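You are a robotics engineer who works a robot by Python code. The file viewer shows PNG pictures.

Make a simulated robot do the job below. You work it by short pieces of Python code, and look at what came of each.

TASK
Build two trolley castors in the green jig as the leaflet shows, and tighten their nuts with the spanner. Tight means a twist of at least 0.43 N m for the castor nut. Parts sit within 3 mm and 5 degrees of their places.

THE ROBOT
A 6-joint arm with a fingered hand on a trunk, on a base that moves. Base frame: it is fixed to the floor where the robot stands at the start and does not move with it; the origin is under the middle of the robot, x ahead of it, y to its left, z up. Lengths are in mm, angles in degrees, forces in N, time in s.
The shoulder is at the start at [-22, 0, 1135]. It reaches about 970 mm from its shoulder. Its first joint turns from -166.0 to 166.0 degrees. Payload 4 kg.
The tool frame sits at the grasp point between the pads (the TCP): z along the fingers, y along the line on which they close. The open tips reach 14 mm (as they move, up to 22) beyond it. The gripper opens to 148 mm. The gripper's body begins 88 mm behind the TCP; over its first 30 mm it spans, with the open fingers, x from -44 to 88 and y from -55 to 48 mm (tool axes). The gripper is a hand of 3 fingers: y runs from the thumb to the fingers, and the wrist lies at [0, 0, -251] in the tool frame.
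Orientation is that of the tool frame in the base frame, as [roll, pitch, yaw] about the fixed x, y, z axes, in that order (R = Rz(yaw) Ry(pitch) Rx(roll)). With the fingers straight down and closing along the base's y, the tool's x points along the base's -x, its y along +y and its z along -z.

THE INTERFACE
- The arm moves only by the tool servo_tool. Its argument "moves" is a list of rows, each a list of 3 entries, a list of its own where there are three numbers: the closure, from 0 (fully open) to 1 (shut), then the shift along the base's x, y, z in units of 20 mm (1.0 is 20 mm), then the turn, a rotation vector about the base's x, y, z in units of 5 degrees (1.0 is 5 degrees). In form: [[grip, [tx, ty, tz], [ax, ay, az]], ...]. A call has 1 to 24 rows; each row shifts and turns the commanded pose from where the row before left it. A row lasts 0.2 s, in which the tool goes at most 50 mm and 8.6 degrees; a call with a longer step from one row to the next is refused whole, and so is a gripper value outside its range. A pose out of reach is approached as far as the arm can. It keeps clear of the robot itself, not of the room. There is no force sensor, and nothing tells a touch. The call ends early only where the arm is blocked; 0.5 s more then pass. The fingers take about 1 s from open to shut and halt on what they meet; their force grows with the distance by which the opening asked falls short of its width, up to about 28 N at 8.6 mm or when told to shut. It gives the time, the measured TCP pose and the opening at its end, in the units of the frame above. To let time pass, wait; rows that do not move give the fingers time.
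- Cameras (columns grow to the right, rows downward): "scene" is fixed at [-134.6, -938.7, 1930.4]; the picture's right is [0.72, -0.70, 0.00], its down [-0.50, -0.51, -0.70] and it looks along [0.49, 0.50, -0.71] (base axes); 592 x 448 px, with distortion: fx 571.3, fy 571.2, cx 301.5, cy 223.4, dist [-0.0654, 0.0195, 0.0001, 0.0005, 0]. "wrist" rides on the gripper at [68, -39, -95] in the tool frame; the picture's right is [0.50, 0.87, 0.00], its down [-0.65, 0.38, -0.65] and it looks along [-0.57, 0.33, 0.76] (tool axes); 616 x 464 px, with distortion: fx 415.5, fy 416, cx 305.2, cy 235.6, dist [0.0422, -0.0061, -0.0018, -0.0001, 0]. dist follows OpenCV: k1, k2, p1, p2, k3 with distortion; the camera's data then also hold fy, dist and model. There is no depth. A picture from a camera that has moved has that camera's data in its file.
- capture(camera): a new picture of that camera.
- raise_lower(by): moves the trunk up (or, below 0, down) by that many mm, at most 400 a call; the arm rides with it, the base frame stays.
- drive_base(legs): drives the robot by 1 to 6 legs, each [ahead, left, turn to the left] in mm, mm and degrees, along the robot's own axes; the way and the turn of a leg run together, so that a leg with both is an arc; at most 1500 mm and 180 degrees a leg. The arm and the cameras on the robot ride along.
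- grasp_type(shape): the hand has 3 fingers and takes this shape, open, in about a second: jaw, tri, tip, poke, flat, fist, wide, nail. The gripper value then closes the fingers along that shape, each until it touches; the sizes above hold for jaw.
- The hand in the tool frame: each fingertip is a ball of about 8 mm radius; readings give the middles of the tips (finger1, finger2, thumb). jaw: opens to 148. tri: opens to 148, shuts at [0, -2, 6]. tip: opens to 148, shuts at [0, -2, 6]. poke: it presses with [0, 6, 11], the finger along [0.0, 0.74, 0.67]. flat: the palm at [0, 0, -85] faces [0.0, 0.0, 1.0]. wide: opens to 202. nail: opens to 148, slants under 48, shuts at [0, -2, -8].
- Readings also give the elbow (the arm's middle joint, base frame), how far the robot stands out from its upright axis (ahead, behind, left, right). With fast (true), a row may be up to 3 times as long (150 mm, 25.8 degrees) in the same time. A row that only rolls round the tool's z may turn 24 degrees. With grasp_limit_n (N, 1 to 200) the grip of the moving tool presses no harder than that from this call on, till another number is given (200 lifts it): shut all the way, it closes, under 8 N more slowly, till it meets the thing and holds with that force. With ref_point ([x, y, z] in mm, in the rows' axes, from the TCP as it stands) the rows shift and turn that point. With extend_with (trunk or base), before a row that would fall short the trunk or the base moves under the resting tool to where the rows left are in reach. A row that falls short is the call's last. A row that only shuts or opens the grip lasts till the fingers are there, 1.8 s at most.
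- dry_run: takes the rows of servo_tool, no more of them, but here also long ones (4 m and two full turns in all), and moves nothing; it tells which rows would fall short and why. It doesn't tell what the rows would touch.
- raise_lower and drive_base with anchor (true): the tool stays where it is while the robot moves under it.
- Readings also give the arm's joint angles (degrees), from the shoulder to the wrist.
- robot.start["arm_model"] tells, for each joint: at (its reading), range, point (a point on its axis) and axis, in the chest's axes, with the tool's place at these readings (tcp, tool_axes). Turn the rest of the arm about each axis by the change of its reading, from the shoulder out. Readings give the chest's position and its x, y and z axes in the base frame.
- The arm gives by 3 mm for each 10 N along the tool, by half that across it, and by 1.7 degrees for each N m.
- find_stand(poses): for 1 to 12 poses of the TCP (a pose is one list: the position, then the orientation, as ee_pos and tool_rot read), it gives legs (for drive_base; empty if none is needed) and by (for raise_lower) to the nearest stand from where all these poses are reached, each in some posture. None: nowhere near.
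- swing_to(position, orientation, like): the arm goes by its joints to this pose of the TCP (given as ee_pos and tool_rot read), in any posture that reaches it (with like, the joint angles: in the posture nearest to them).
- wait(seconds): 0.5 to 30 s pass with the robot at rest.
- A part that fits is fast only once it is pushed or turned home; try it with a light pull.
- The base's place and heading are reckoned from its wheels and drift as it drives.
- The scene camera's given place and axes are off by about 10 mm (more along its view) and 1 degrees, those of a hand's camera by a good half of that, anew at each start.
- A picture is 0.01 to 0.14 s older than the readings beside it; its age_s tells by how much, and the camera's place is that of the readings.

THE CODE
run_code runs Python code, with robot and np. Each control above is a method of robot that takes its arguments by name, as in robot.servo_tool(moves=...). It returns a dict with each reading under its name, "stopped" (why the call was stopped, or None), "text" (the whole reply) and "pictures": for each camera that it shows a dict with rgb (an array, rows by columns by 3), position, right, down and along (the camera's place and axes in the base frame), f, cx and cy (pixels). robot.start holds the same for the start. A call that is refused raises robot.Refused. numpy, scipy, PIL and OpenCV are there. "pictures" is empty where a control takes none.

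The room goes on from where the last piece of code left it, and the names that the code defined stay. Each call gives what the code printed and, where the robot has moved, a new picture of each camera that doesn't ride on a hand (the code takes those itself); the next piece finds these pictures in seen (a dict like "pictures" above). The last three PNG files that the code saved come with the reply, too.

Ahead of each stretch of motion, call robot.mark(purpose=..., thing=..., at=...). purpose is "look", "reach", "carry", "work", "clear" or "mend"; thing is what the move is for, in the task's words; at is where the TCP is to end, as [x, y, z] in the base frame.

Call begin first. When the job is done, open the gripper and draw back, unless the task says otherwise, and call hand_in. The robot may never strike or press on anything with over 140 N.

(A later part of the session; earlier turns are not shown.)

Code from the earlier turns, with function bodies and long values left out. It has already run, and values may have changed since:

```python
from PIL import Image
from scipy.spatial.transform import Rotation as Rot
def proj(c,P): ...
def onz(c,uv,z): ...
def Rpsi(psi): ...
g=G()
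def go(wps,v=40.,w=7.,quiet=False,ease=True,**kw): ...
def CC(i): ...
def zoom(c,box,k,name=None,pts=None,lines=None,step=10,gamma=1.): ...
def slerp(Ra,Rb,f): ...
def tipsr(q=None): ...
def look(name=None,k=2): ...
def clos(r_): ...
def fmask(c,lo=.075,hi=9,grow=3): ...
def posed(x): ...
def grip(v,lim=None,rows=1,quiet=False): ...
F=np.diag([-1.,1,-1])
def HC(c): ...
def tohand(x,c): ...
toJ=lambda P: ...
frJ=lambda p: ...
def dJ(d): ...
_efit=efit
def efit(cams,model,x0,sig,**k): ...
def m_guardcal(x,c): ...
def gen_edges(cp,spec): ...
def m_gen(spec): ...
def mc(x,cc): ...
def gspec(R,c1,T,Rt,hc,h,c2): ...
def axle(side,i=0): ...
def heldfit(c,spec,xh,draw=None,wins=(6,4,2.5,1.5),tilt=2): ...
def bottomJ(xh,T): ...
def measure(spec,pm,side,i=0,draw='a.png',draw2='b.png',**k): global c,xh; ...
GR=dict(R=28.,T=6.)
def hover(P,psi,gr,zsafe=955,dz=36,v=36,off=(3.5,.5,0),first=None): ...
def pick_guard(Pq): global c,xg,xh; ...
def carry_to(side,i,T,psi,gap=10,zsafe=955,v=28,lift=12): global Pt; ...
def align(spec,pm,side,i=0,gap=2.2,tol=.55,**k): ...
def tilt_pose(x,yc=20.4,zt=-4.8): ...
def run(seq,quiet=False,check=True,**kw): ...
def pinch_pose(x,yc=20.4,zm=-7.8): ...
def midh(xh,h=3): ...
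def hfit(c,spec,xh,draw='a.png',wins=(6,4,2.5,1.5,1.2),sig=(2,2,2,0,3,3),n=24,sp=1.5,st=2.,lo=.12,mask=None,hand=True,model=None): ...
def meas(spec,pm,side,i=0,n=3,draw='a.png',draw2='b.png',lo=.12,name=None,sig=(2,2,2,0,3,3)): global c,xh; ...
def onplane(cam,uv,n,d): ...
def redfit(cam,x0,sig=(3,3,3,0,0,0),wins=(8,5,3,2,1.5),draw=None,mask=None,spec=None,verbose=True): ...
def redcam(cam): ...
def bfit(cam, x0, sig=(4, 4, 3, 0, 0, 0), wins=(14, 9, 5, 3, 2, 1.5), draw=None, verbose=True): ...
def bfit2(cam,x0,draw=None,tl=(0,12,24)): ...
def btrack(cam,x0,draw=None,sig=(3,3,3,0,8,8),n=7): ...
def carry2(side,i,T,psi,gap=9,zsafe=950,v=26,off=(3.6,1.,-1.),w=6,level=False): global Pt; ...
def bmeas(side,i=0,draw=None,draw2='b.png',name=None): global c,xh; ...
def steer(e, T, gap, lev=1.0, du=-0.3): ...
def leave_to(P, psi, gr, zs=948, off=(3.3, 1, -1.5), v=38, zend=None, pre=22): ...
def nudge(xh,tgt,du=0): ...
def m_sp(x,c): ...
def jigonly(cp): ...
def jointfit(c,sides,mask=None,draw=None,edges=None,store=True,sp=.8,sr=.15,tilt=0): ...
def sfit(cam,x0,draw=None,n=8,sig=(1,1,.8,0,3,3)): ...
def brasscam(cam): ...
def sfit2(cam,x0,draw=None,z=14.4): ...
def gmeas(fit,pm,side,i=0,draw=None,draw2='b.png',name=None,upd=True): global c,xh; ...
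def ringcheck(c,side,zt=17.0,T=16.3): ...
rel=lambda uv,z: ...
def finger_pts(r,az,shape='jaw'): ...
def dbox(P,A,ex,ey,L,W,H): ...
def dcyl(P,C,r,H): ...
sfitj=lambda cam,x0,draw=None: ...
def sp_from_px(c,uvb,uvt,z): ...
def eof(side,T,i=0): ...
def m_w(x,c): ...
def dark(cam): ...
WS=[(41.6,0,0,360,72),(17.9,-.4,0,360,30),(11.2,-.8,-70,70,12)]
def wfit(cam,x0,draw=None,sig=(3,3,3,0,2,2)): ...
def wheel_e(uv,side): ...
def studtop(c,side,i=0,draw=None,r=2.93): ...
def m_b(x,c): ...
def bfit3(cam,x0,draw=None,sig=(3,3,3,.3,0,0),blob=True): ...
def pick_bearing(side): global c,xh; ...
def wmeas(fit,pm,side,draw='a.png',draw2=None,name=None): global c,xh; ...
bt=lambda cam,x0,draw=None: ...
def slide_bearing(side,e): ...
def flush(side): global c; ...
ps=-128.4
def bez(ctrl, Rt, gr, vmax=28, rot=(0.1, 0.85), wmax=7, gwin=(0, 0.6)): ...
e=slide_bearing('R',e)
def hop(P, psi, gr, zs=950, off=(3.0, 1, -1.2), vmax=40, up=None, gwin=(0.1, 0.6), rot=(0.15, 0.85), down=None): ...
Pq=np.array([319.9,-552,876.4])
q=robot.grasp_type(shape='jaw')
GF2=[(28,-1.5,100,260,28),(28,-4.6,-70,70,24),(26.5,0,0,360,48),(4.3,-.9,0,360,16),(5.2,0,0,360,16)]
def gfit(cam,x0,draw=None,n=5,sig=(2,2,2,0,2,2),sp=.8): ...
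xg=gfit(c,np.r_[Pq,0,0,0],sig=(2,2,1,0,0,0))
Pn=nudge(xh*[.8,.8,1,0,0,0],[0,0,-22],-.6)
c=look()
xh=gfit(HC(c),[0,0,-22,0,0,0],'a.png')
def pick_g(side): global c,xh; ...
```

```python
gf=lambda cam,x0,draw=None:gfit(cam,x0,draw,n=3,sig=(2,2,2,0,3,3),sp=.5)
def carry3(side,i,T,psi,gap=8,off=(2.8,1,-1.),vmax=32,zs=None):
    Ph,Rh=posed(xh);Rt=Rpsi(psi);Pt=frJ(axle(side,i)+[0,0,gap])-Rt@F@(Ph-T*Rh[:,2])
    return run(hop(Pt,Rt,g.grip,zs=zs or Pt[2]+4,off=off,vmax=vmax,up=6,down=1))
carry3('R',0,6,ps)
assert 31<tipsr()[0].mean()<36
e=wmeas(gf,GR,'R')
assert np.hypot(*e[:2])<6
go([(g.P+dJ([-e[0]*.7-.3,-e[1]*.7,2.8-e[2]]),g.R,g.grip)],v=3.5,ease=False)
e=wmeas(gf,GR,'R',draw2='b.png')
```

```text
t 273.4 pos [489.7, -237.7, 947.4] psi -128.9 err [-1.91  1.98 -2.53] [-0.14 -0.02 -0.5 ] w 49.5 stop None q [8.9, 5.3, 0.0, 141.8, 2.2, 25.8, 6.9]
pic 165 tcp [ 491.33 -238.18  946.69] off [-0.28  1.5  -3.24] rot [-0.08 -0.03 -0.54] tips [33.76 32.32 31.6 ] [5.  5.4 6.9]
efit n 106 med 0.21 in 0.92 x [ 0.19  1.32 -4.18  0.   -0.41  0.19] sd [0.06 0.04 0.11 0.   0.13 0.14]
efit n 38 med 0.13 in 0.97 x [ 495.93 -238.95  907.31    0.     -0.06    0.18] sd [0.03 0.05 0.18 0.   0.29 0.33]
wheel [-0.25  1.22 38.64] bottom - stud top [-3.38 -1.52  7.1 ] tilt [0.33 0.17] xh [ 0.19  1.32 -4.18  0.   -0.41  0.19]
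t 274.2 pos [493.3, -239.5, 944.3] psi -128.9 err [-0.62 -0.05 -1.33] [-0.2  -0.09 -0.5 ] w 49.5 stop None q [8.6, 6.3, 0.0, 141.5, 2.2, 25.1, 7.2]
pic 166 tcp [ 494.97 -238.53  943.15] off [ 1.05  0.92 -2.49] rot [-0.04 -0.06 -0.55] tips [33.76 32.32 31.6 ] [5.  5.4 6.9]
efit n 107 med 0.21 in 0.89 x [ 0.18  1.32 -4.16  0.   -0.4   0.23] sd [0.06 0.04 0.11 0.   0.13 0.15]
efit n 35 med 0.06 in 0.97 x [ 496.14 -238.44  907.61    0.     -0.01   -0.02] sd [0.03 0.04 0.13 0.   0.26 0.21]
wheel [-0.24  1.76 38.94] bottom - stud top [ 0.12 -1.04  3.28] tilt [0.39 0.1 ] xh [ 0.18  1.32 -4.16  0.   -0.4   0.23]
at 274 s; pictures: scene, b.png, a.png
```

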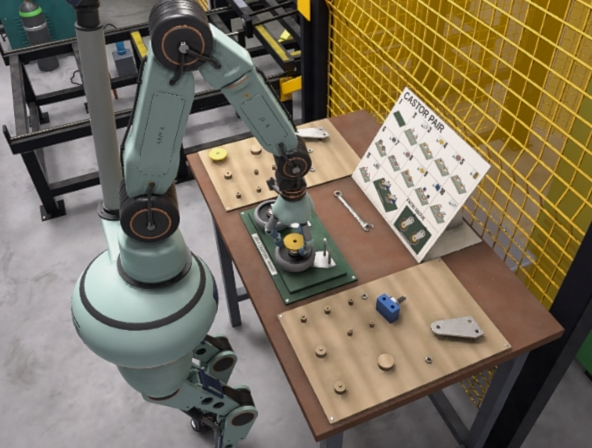

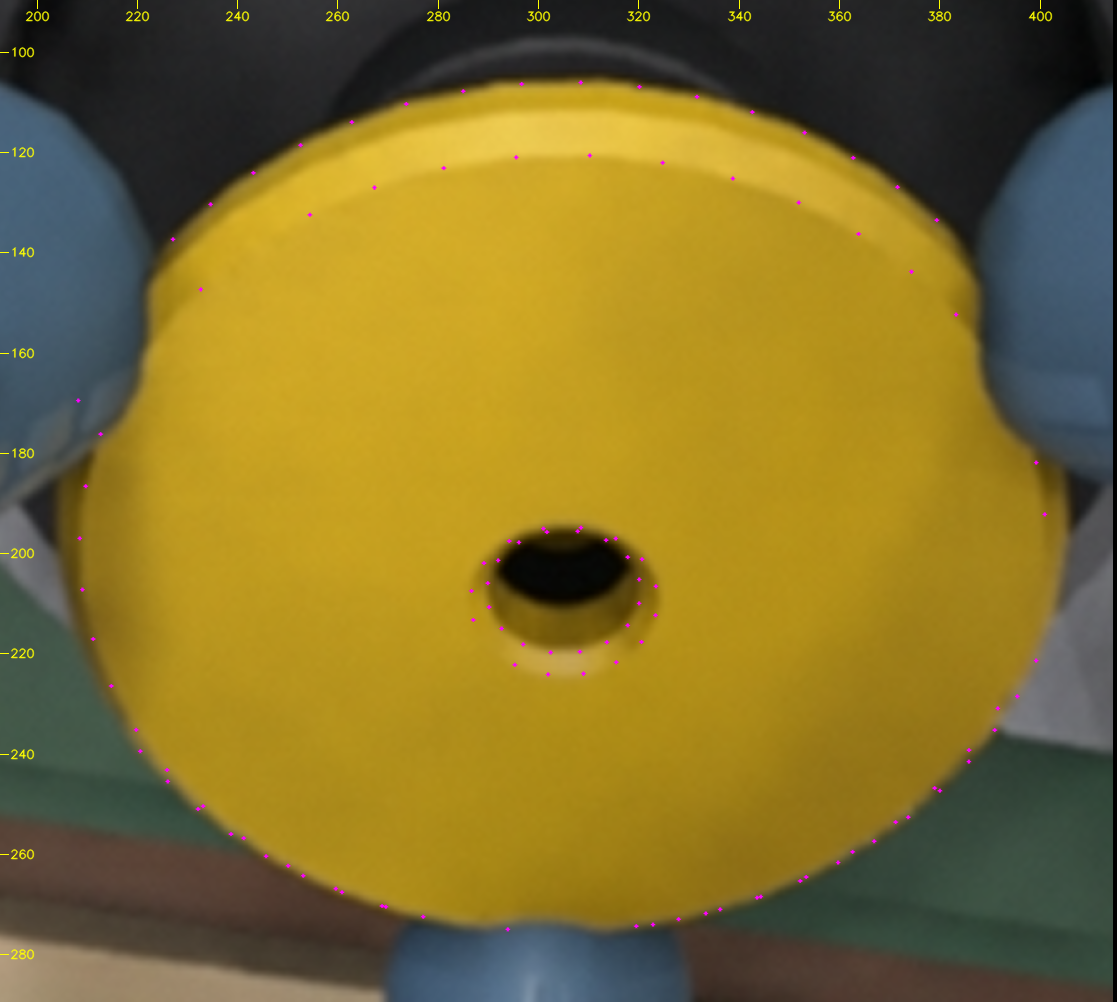

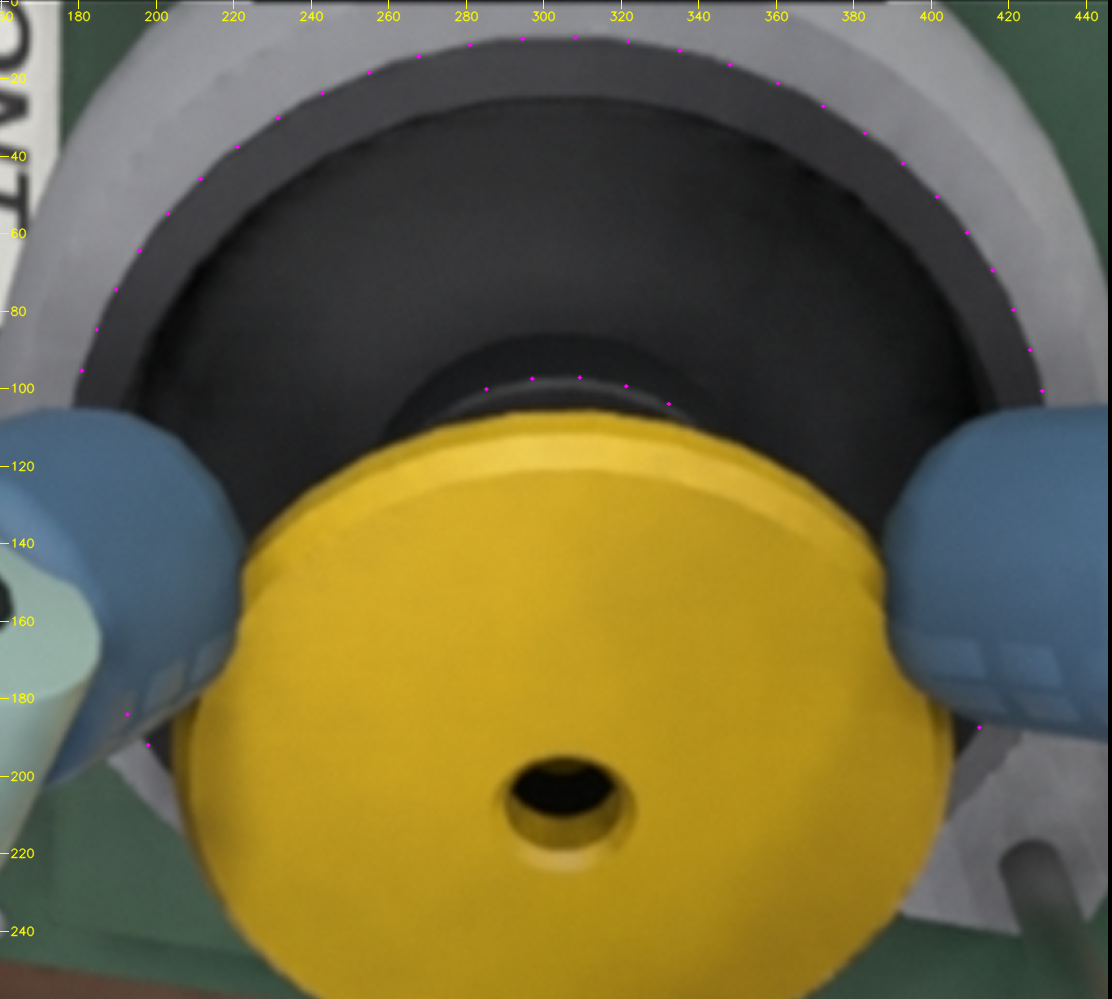

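```python
def slide_guard(side,e):
    global c
    robot.mark(purpose='carry',thing='second yellow guard (%s castor)'%dict(L='left',R='right')[side],at=[float(v) for v in frJ([*axle(side)[:2],58])])
    P1=g.P+dJ([-e[0]*.5,-e[1]*.45,0]);z0=xh[2]
    run([(P1+[0,0,-z],g.R,g.grip) for z in (.7,2.5,5,e[2]+5)])
    e=wmeas(gf,GR,side,draw=None)
    assert np.hypot(*e[:2])<1.7 and e[2]<-3.3 and abs(xh[2]-z0)<1.2
    go([(g.P+dJ([-e[0]*.4-.2,-e[1]*.3,-14.3-e[2]]),g.R,g.grip)],v=4,ease=False)
    robot.mark(purpose='clear',thing='second yellow guard (%s castor)'%dict(L='left',R='right')[side],at=[float(v) for v in frJ([*axle(side)[:2],85])])
    grip(clos(40),10)
    c=look('w.png');xw_=efit([dark(c)],m_gen(WS[:1]),np.r_[frJ([*axle(side)[:2],39.7]),0,0,0],(3,3,2,0,.5,.5),wins=(10,6,4,2.5,1.5),masks=[fmask(c,lo=.14)])
    xg=gfit(c,np.r_[xw_[:3]+[0,0,7],0,0,0],n=3);print('guard top - wheel top',xg[:3]-xw_[:3],xg[4:])
slide_guard('R',e)
```

```text
t 275.4 pos [493.5, -238.1, 936.9] psi -128.9 err [-0.54  0.89 -0.45] [-0.14 -0.02 -0.5 ] w 49.9 stop None q [8.4, 7.5, 0.0, 141.7, 2.2, 23.8, 7.2]
pic 167 tcp [ 494.95 -238.13  935.86] off [ 0.92  0.86 -1.49] rot [-0.05 -0.01 -0.57] tips [33.76 32.32 31.6 ] [5.  5.4 6.9]
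efit n 109 med 0.20 in 0.89 x [ 0.23  1.2  -4.04  0.   -0.08 -0.22] sd [0.05 0.04 0.1  0.   0.13 0.14]
efit n 32 med 0.06 in 1.00 x [ 496.   -239.04  907.08    0.     -0.1     0.04] sd [0.03 0.05 0.12 0.   0.24 0.14]
wheel [-0.16  1.16 38.41] bottom - stud top [-0.24 -0.14 -3.36] tilt [-0.17  0.2 ] xh [ 0.23  1.2  -4.04  0.   -0.08 -0.22]
t 276.2 pos [494.8, -237.7, 924.1] psi -128.9 err [ 0.85  1.21 -2.31] [-0.14 -0.02 -0.5 ] w 50.1 stop None q [8.3, 9.4, 0.0, 141.9, 2.4, 21.6, 7.2]
t 277.2 pos [494.8, -237.3, 924.2] psi -128.9 err [ 0.85  1.61 -2.21] [-0.14 -0.02 -0.5 ] w 63.5 stop None q [8.3, 9.4, 0.0, 141.9, 2.4, 21.6, 7.2]
pic 168 tcp [ 495.89 -237.39  925.51] off [ 1.94  1.52 -0.9 ] rot [-0.09 -0.04 -0.58] tips [40.2  40.32 39.9 ] [5.8 6.2 6.4]
efit n 56 med 0.04 in 0.98 x [ 496.37 -238.74  908.24    0.      0.01    0.07] sd [0.03 0.04 0.08 0.   0.11 0.09]
efit n 114 med 0.15 in 0.87 x [ 496.26 -239.55  915.17    0.     -0.16    0.03] sd [0.02 0.06 0.1  0.   0.13 0.13]
guard top - wheel top [-0.11 -0.8   6.93] [-0.16  0.03]
at 277 s; pictures: scene, w.png
```

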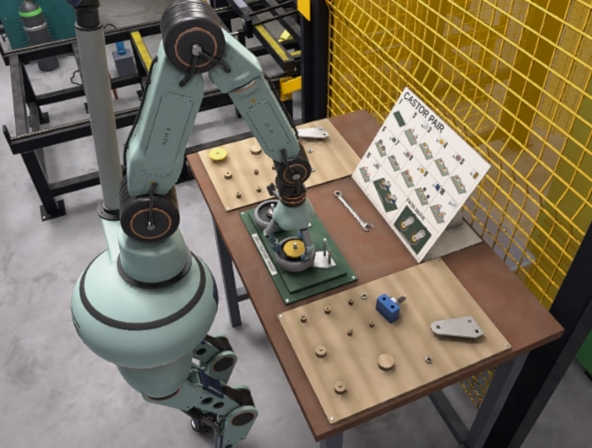

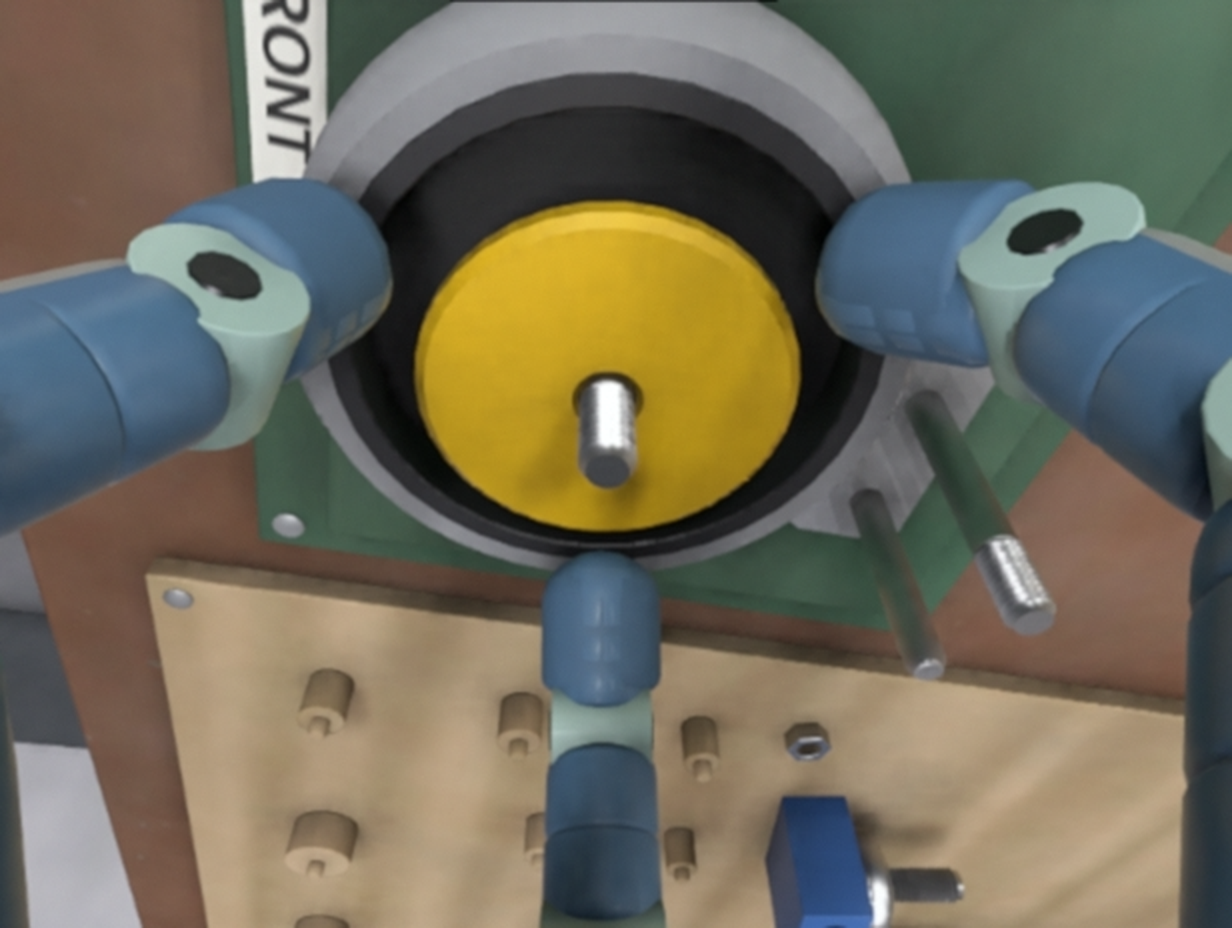

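```python
xg=gfit(CC(131),np.r_[onz(CC(131),(143,183.5),876.4),0,0,0],sig=(2,2,.2,0,0,0),n=2);Pq=xg[:3];print(toJ(Pq))
robot.mark(purpose='reach',thing='second yellow guard (left castor)',at=[float(v) for v in Pq+[0,0,5]])
run(hop(Pq+[0,0,24],ps,clos(40),zs=958,off=(3.2,2,-1.5),down=30))
c=look();xh=gfit(HC(c),tohand(xg,c)*[1,1,1,0,0,0],'b.png');assert np.hypot(*xh[:2])<7 and np.hypot(*xh[4:])<2
pick_g('L')
```

```text
efit n 121 med 0.13 in 0.92 x [625.91 229.33 876.54   0.     0.     0.  ] sd [0.06 0.04 0.09 0.   0.   0.  ]
[-50.18 484.63   7.87]
t 281.1 pos [622.0, 229.9, 901.6] psi -128.9 err [-0.71  2.57 -0.44] [-0.22  0.05 -0.5 ] w 63.9 stop None q [-60.5, 35.5, 0.0, 103.4, -10.2, 38.2, 86.0]
pic 169 tcp [623.4  227.98 901.3 ] off [ 0.69  0.65 -0.74] rot [-0.16 -0.09 -0.56] tips [40.2  40.32 39.9 ] [5.8 6.2 6.4]
efit n 122 med 0.25 in 0.85 x [ -1.57   2.   -25.21   0.    -0.5    0.21] sd [0.05 0.04 0.12 0.   0.17 0.17]
t 282.4 pos [623.5, 226.5, 882.0] psi -128.9 err [-0.29 -0.9  -0.03] [-0.14 -0.02 -0.5 ] w 63.9 stop None q [-60.0, 37.8, 0.0, 103.4, -10.7, 35.9, 86.1]
pic 170 tcp [625.33 227.55 880.76] off [ 1.54  0.16 -1.27] rot [-0.05 -0.03 -0.47] tips [40.2  40.32 39.9 ] [5.8 6.2 6.4]
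efit n 125 med 0.23 in 0.90 x [-1.42 -0.65 -3.82  0.   -0.24  0.  ] sd [0.04 0.03 0.08 0.   0.12 0.12]
t 282.9 pos [624.5, 227.6, 881.6] psi -128.9 err [ 0.48 -0.71 -1.6 ] [-0.14 -0.02 -0.5 ] w 63.9 stop None q [-60.1, 37.7, 0.0, 103.2, -10.6, 36.1, 86.2]
pic 171 tcp [624.76 229.26 880.45] off [ 0.75  0.95 -2.76] rot [-0.05 -0.11 -0.53] tips [40.2  40.32 39.9 ] [5.8 6.2 6.4]
efit n 123 med 0.20 in 0.90 x [-0.65 -0.45 -4.46  0.   -0.33 -0.03] sd [0.04 0.03 0.08 0.   0.12 0.11]
t 283.9 pos [624.5, 227.5, 881.5] psi -128.9 err [ 0.48 -0.81 -1.7 ] [-0.14 -0.02 -0.5 ] w 51.3 stop None q [-60.1, 37.7, 0.0, 103.2, -10.6, 36.1, 86.2]
pic 172 tcp [624.68 229.17 880.33] off [ 0.66  0.86 -2.87] rot [-0.04 -0.11 -0.52] tips [33.65 33.54 32.  ] [5.5 7.  4.8]
efit n 111 med 0.23 in 0.89 x [ 0.1   1.11 -3.75  0.   -0.71 -0.11] sd [0.06 0.04 0.1  0.   0.13 0.14]
t 285.0 pos [624.0, 228.6, 897.6] psi -128.9 err [-0.02  0.29 -1.6 ] [-0.14 -0.02 -0.5 ] w 50.5 stop None q [-60.3, 36.0, 0.0, 103.1, -10.2, 38.0, 85.8]
pic 173 tcp [625.78 228.93 897.48] off [ 1.76  0.62 -1.72] rot [-0.07 -0.03 -0.51] tips [33.65 33.54 31.8 ] [5.5 7.  5.7]
efit n 109 med 0.24 in 0.88 x [ 0.13  1.11 -3.96  0.   -0.15 -0.03] sd [0.07 0.04 0.12 0.   0.14 0.15]
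at 285 s; pictures: scene, b.png, w.png, a.png
```

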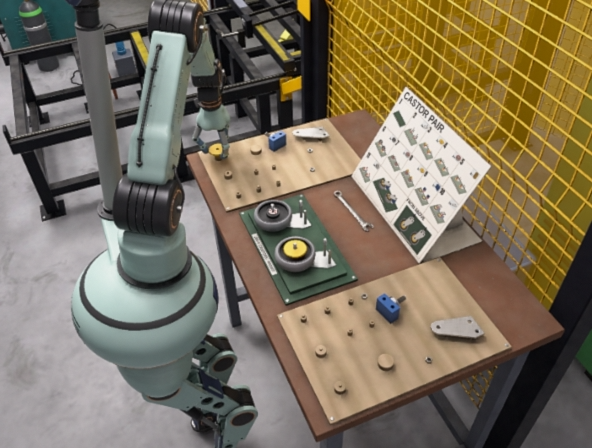

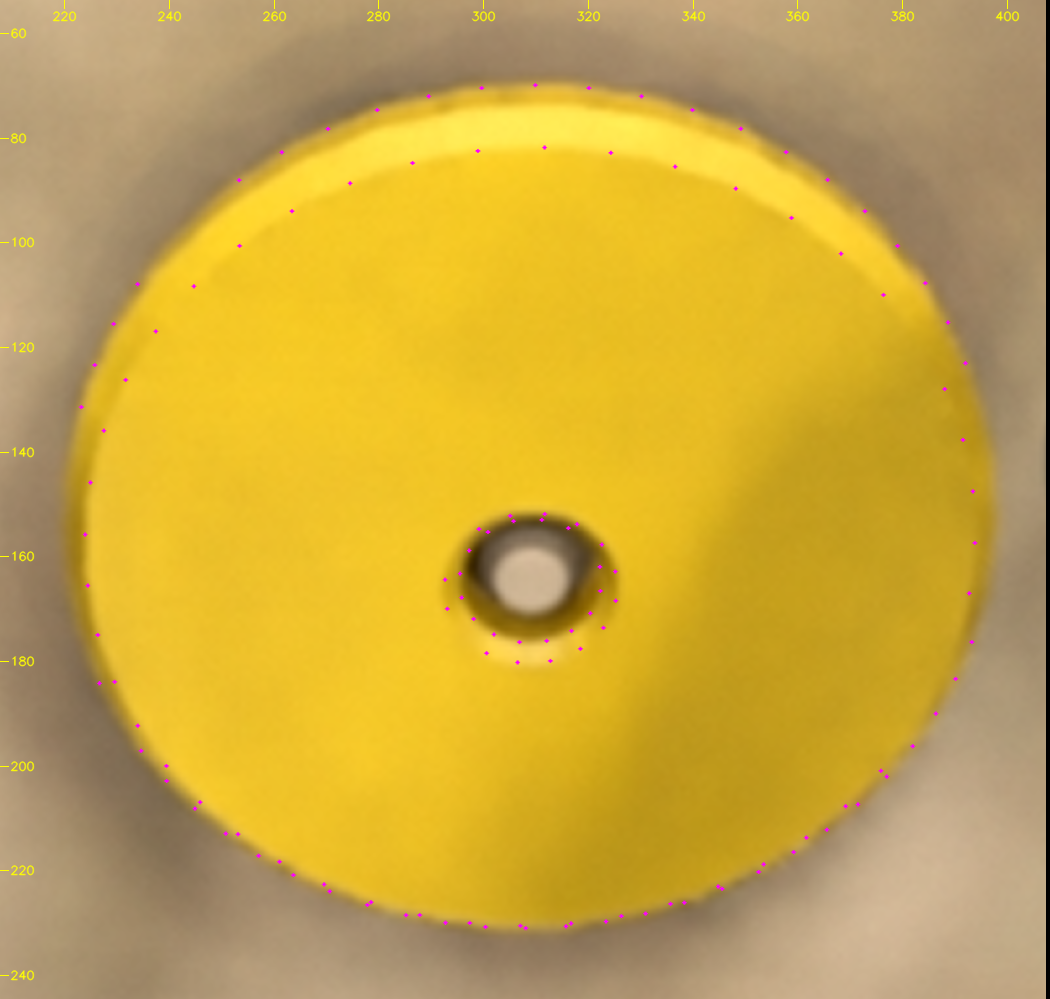

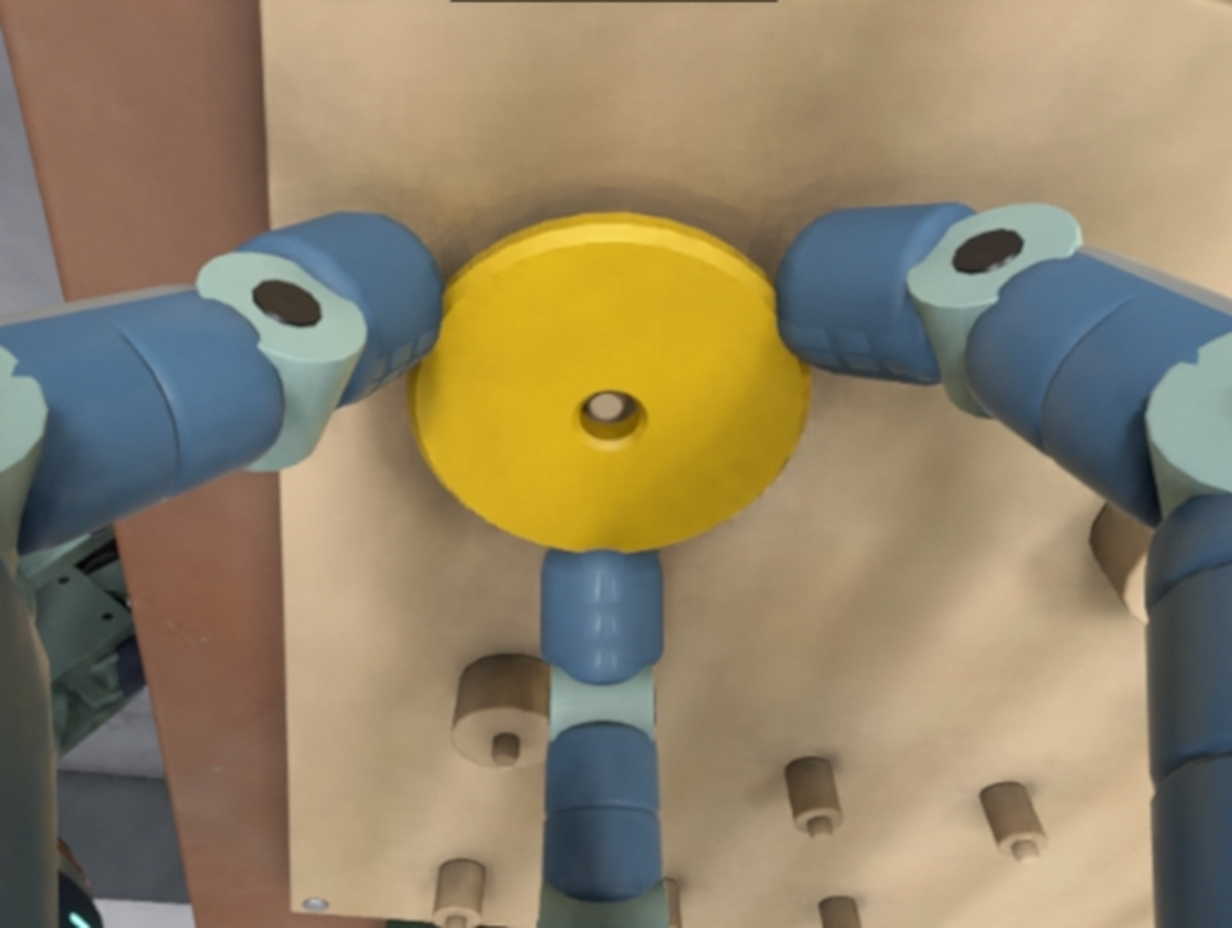

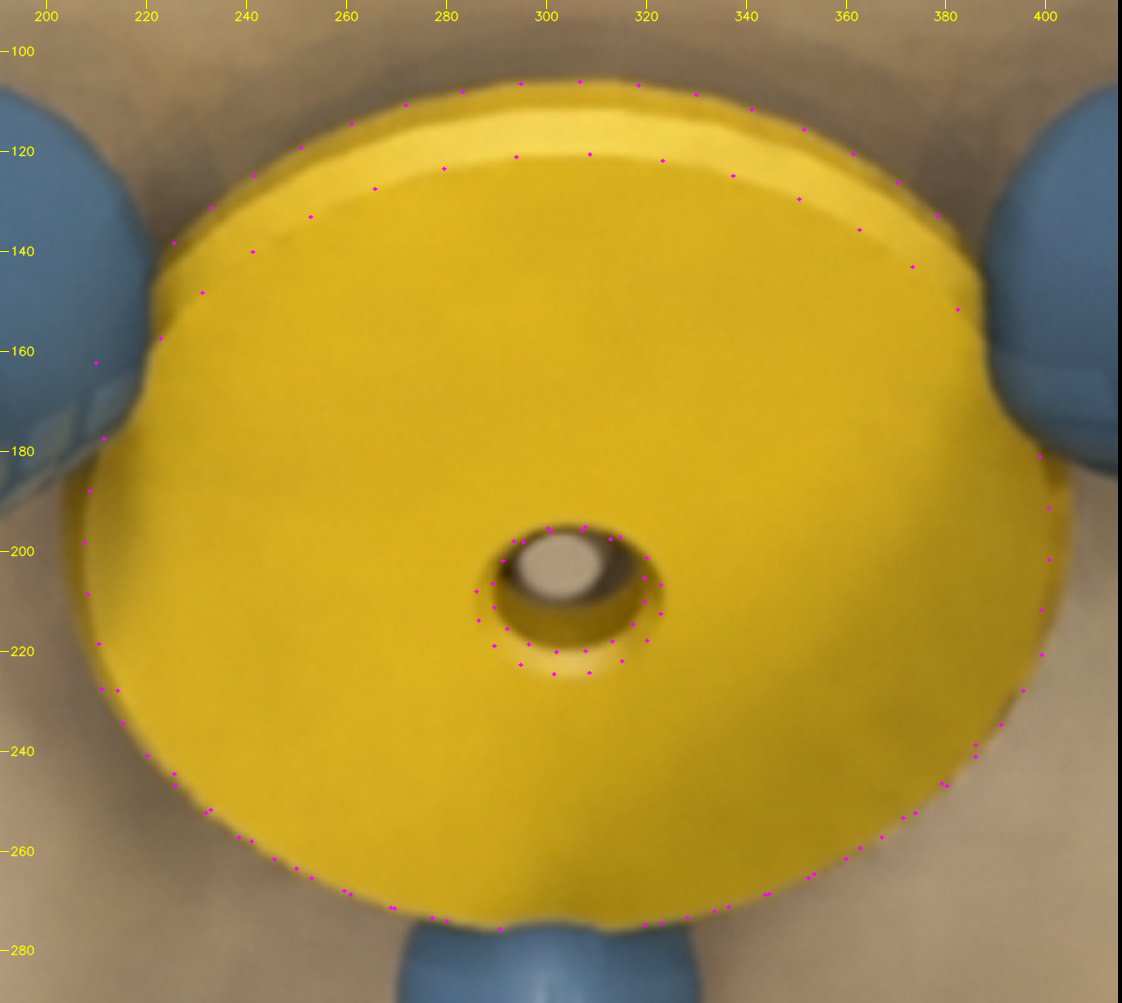

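```python
carry3('L',0,6,ps); print(tipsr()[0]); assert 31<tipsr()[0].mean()<36
e=wmeas(gf,GR,'L'); print(e)
go([(g.P+dJ([-e[0]*.7-.3,-e[1]*.7,2.8-e[2]]),g.R,g.grip)],v=3.5,ease=False); e=wmeas(gf,GR,'L',draw2='b.png'); print(e)
```

```text
t 288.5 pos [547.4, -98.5, 950.1] psi -128.9 err [1.08 2.33 0.73] [-0.14 -0.02 -0.5 ] w 50.8 stop None q [-19.9, 7.1, 0.0, 138.9, -5.4, 27.4, 42.1]
[33.24 33.54 31.8 ]
pic 174 tcp [545.98 -99.06 948.98] off [-0.35  1.77 -0.39] rot [-0.06  0.01 -0.45] tips [33.24 33.54 31.8 ] [5.1 7.  5.7]
efit n 111 med 0.27 in 0.89 x [-0.08  1.02 -3.68  0.   -0.09 -0.18] sd [0.06 0.04 0.11 0.   0.14 0.15]
efit n 34 med 0.11 in 1.00 x [ 548.01 -100.62  908.35    0.     -0.3     0.1 ] sd [0.03 0.05 0.2  0.   0.35 0.33]
wheel [ -2.26 149.01  39.68] bottom - stud top [-1.47  0.45  8.85] tilt [-0.14  0.19] xh [-0.08  1.02 -3.68  0.   -0.09 -0.18]
[-1.47  0.45  8.85]
t 289.3 pos [547.5, -101.5, 943.0] psi -128.9 err [ 0.61 -0.11 -0.32] [-0.14 -0.02 -0.5 ] w 50.8 stop None q [-19.5, 8.4, 0.0, 138.9, -5.6, 26.2, 42.1]
pic 175 tcp [ 549.31 -101.39  941.21] off [ 2.42  0.   -2.12] rot [-0.08 -0.01 -0.53] tips [33.24 33.54 31.8 ] [5.1 7.  5.7]
efit n 112 med 0.23 in 0.89 x [-0.09  1.01 -3.66  0.   -0.01 -0.08] sd [0.06 0.03 0.11 0.   0.13 0.14]
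efit n 32 med 0.23 in 1.00 x [ 549.99 -101.21  906.98    0.      0.1     0.14] sd [0.04 0.05 0.16 0.   0.29 0.23]
wheel [ -0.2  149.18  38.3 ] bottom - stud top [ 0.43 -0.65  2.47] tilt [-0.14  0.05] xh [-0.09  1.01 -3.66  0.   -0.01 -0.08]
[ 0.43 -0.65  2.47]
at 289 s; pictures: scene, b.png, a.png
```

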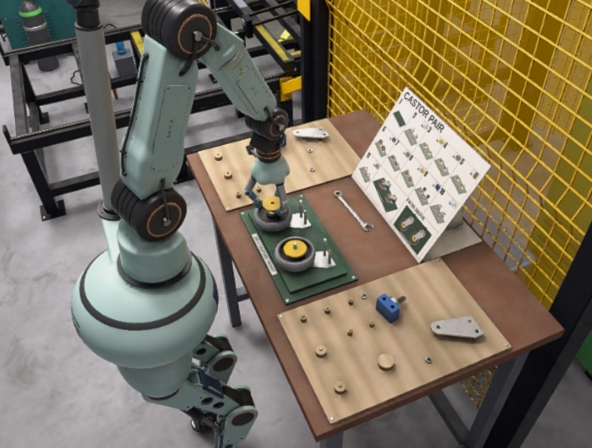

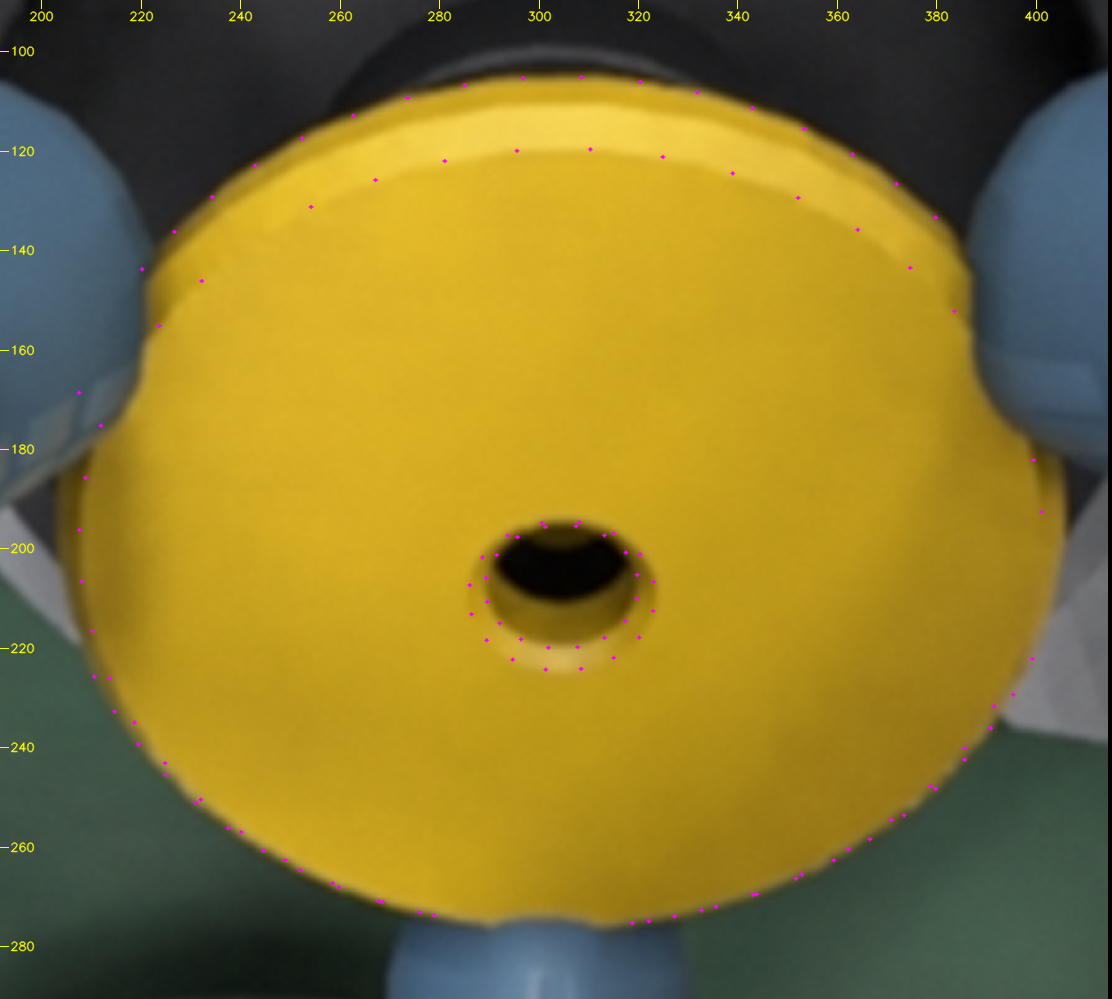

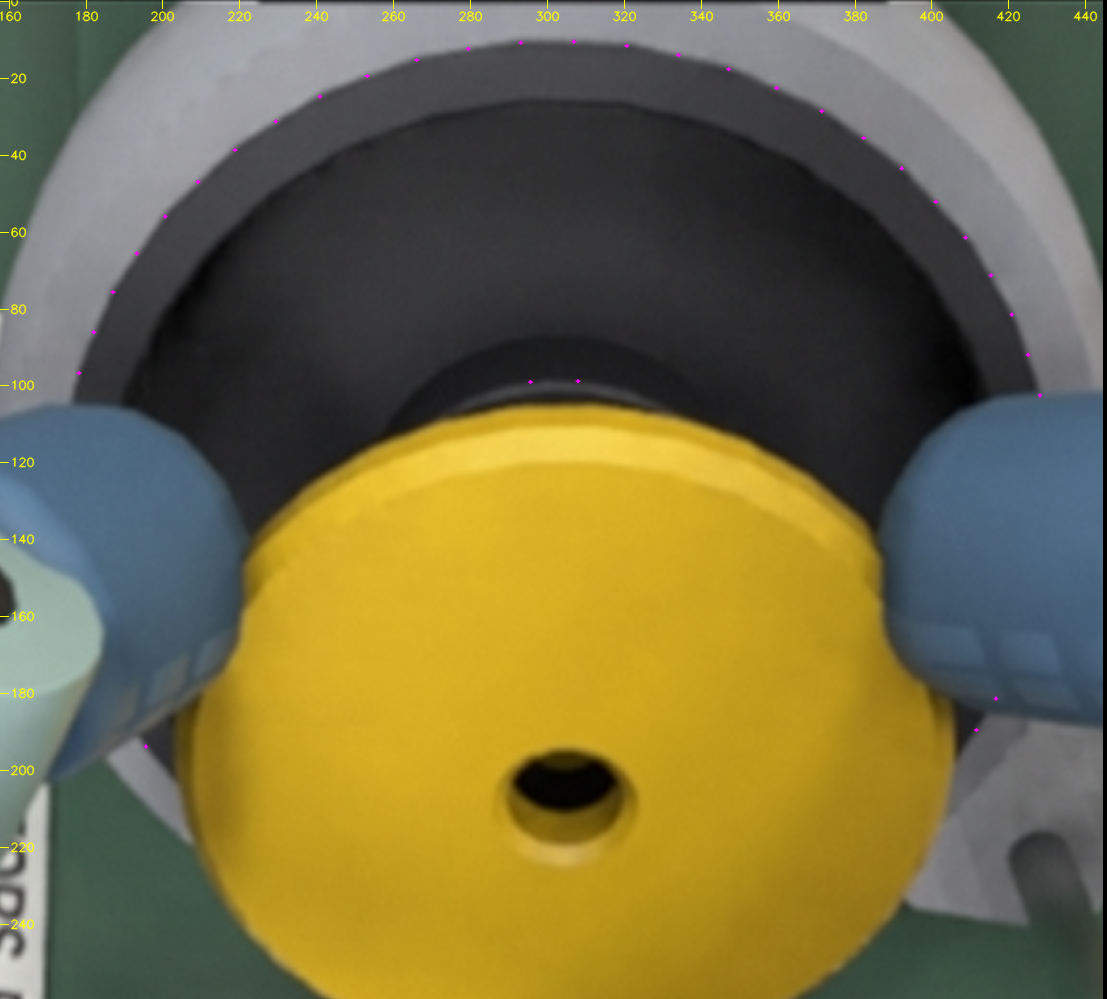

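```python
import inspect
slide_guard('L',e)
```

```text
t 290.3 pos [547.8, -100.7, 934.6] psi -128.9 err [ 1.    0.34 -1.26] [-0.2  -0.09 -0.5 ] w 50.7 stop None q [-19.7, 9.5, 0.0, 139.3, -6.1, 24.6, 42.7]
pic 176 tcp [547.76 -99.72 933.76] off [ 0.96  1.32 -2.09] rot [-0.21 -0.1  -0.46] tips [33.24 33.54 31.8 ] [5.1 7.  5.7]
efit n 113 med 0.24 in 0.86 x [-0.13  1.23 -3.62  0.    0.03 -0.09] sd [0.06 0.04 0.1  0.   0.14 0.14]
efit n 32 med 0.19 in 1.00 x [ 549.1  -100.61  907.19    0.     -0.18   -0.03] sd [0.04 0.06 0.14 0.   0.27 0.16]
wheel [ -1.25 149.41  38.52] bottom - stud top [-0.34  0.06 -5.14] tilt [-0.3  -0.07] xh [-0.13  1.23 -3.62  0.    0.03 -0.09]
t 291.2 pos [547.2, -100.0, 925.7] psi -128.9 err [ 0.47  1.03 -1.  ] [-0.14 -0.02 -0.5 ] w 50.6 stop None q [-19.6, 11.1, 0.0, 139.5, -6.5, 22.9, 43.1]
t 292.2 pos [547.1, -99.9, 926.0] psi -128.9 err [ 0.37  1.13 -0.7 ] [-0.14 -0.02 -0.5 ] w 64.5 stop None q [-19.6, 11.1, 0.0, 139.5, -6.5, 22.8, 43.1]
pic 177 tcp [ 549.29 -101.31  925.42] off [ 2.56 -0.28 -1.28] rot [-0.1  -0.06 -0.52] tips [40.27 39.46 40.3 ] [5.8 5.9 5.8]
efit n 56 med 0.15 in 0.96 x [ 550.85 -102.36  908.42    0.      0.01    0.04] sd [0.04 0.05 0.09 0.   0.12 0.1 ]
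efit n 119 med 0.14 in 0.87 x [ 550.9  -102.45  915.32    0.     -0.16    0.04] sd [0.02 0.05 0.09 0.   0.13 0.13]
guard top - wheel top [ 0.06 -0.08  6.9 ] [-0.16  0.04]
at 292 s; pictures: scene, w.png
```

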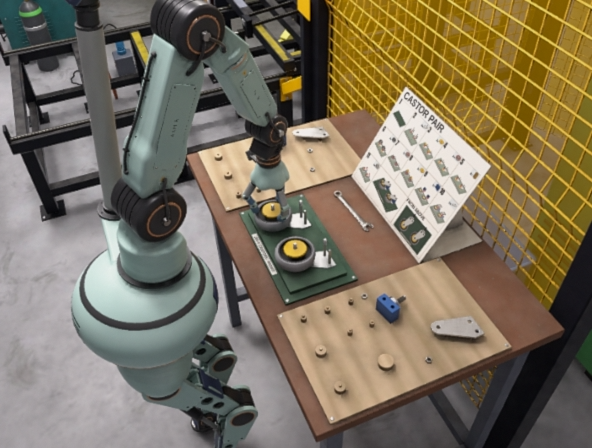

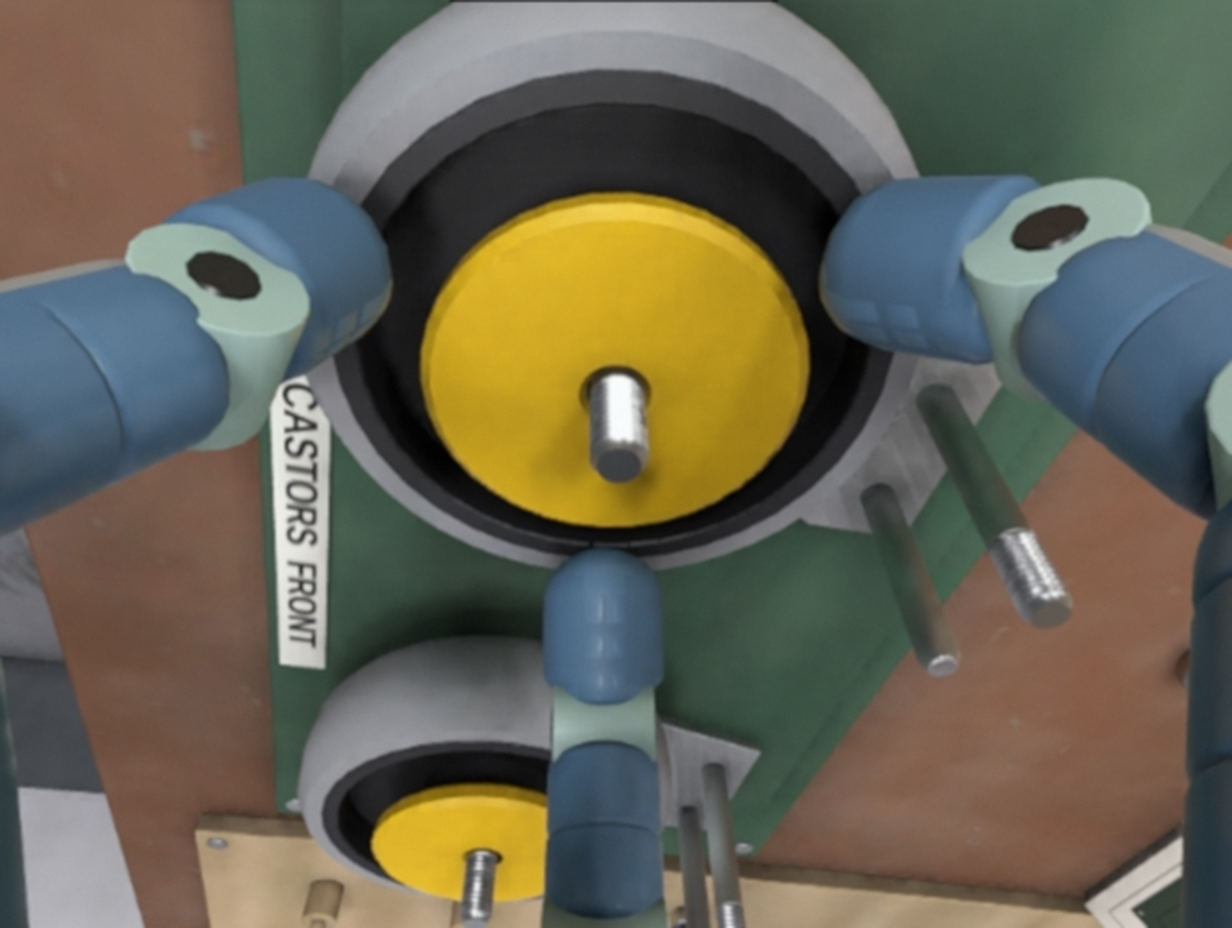

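```python
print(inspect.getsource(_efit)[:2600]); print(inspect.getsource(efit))
ims=[]
for i in (103,104,106,151,154):
    cc=CC(i);uv=proj(cc,frJ([133,-225,15]))[0];print(i,uv,toJ(cc['position']))
    ims.append(zoom(cc,(uv[0]-90,uv[1]-90,uv[0]+90,uv[1]+90),3,step=20)[:535,:535])
ims.append(ims[0]*0)
Image.fromarray(np.vstack([np.hstack(ims[:3]),np.hstack(ims[3:])])).save('a.png')
```

```text
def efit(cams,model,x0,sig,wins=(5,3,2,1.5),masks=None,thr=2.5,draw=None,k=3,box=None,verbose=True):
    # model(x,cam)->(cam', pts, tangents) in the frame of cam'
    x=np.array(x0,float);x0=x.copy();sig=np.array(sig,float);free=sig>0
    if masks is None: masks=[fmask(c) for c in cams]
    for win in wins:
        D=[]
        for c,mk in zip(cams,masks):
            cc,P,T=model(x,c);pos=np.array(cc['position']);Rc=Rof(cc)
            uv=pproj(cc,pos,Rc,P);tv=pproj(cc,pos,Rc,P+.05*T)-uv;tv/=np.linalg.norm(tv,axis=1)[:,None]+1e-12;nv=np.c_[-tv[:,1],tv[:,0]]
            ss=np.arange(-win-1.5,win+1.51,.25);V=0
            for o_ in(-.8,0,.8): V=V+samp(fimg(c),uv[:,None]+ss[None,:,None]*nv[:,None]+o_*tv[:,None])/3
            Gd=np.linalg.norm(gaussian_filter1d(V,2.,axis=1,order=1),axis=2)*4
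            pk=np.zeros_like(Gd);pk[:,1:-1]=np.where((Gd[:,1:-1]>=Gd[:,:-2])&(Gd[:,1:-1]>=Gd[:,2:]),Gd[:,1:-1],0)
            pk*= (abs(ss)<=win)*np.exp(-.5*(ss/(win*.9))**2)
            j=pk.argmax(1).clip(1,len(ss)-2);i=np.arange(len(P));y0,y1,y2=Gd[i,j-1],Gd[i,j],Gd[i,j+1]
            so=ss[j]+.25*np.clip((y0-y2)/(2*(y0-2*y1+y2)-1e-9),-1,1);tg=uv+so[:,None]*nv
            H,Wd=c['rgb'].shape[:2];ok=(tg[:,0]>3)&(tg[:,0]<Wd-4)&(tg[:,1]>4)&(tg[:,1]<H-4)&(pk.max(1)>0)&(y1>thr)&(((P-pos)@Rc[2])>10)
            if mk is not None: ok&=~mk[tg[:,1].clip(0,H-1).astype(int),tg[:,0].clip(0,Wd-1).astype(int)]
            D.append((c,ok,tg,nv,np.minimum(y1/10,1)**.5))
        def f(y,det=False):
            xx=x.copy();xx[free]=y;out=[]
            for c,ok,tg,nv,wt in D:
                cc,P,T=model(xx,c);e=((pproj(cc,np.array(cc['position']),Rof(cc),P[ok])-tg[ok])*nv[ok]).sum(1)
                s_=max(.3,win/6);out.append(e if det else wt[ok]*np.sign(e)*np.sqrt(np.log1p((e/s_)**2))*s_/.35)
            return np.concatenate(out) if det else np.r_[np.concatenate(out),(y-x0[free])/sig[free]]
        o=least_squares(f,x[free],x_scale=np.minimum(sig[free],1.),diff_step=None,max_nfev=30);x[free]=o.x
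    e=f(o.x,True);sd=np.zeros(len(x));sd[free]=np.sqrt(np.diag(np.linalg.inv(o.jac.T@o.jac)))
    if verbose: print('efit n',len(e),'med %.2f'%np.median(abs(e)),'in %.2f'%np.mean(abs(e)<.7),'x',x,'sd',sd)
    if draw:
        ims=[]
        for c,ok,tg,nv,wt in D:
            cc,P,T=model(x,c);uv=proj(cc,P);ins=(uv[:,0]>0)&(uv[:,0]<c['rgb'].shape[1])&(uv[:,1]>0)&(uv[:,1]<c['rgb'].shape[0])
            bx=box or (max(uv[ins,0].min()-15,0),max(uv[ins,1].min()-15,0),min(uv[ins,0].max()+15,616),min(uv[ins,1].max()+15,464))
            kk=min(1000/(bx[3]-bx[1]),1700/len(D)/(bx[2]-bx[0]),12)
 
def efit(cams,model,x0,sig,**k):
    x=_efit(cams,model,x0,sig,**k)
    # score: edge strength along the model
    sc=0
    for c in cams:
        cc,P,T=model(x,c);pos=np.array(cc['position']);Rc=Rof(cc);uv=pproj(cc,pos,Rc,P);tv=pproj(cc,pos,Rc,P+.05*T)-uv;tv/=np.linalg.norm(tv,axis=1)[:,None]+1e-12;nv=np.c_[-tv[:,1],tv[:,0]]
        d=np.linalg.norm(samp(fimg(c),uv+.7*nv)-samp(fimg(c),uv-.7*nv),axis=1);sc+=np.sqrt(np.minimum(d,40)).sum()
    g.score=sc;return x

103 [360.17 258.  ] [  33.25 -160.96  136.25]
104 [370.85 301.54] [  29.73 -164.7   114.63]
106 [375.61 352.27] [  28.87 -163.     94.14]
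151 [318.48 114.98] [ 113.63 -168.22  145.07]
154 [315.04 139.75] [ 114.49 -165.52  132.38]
at 292 s; pictures: a.png
```

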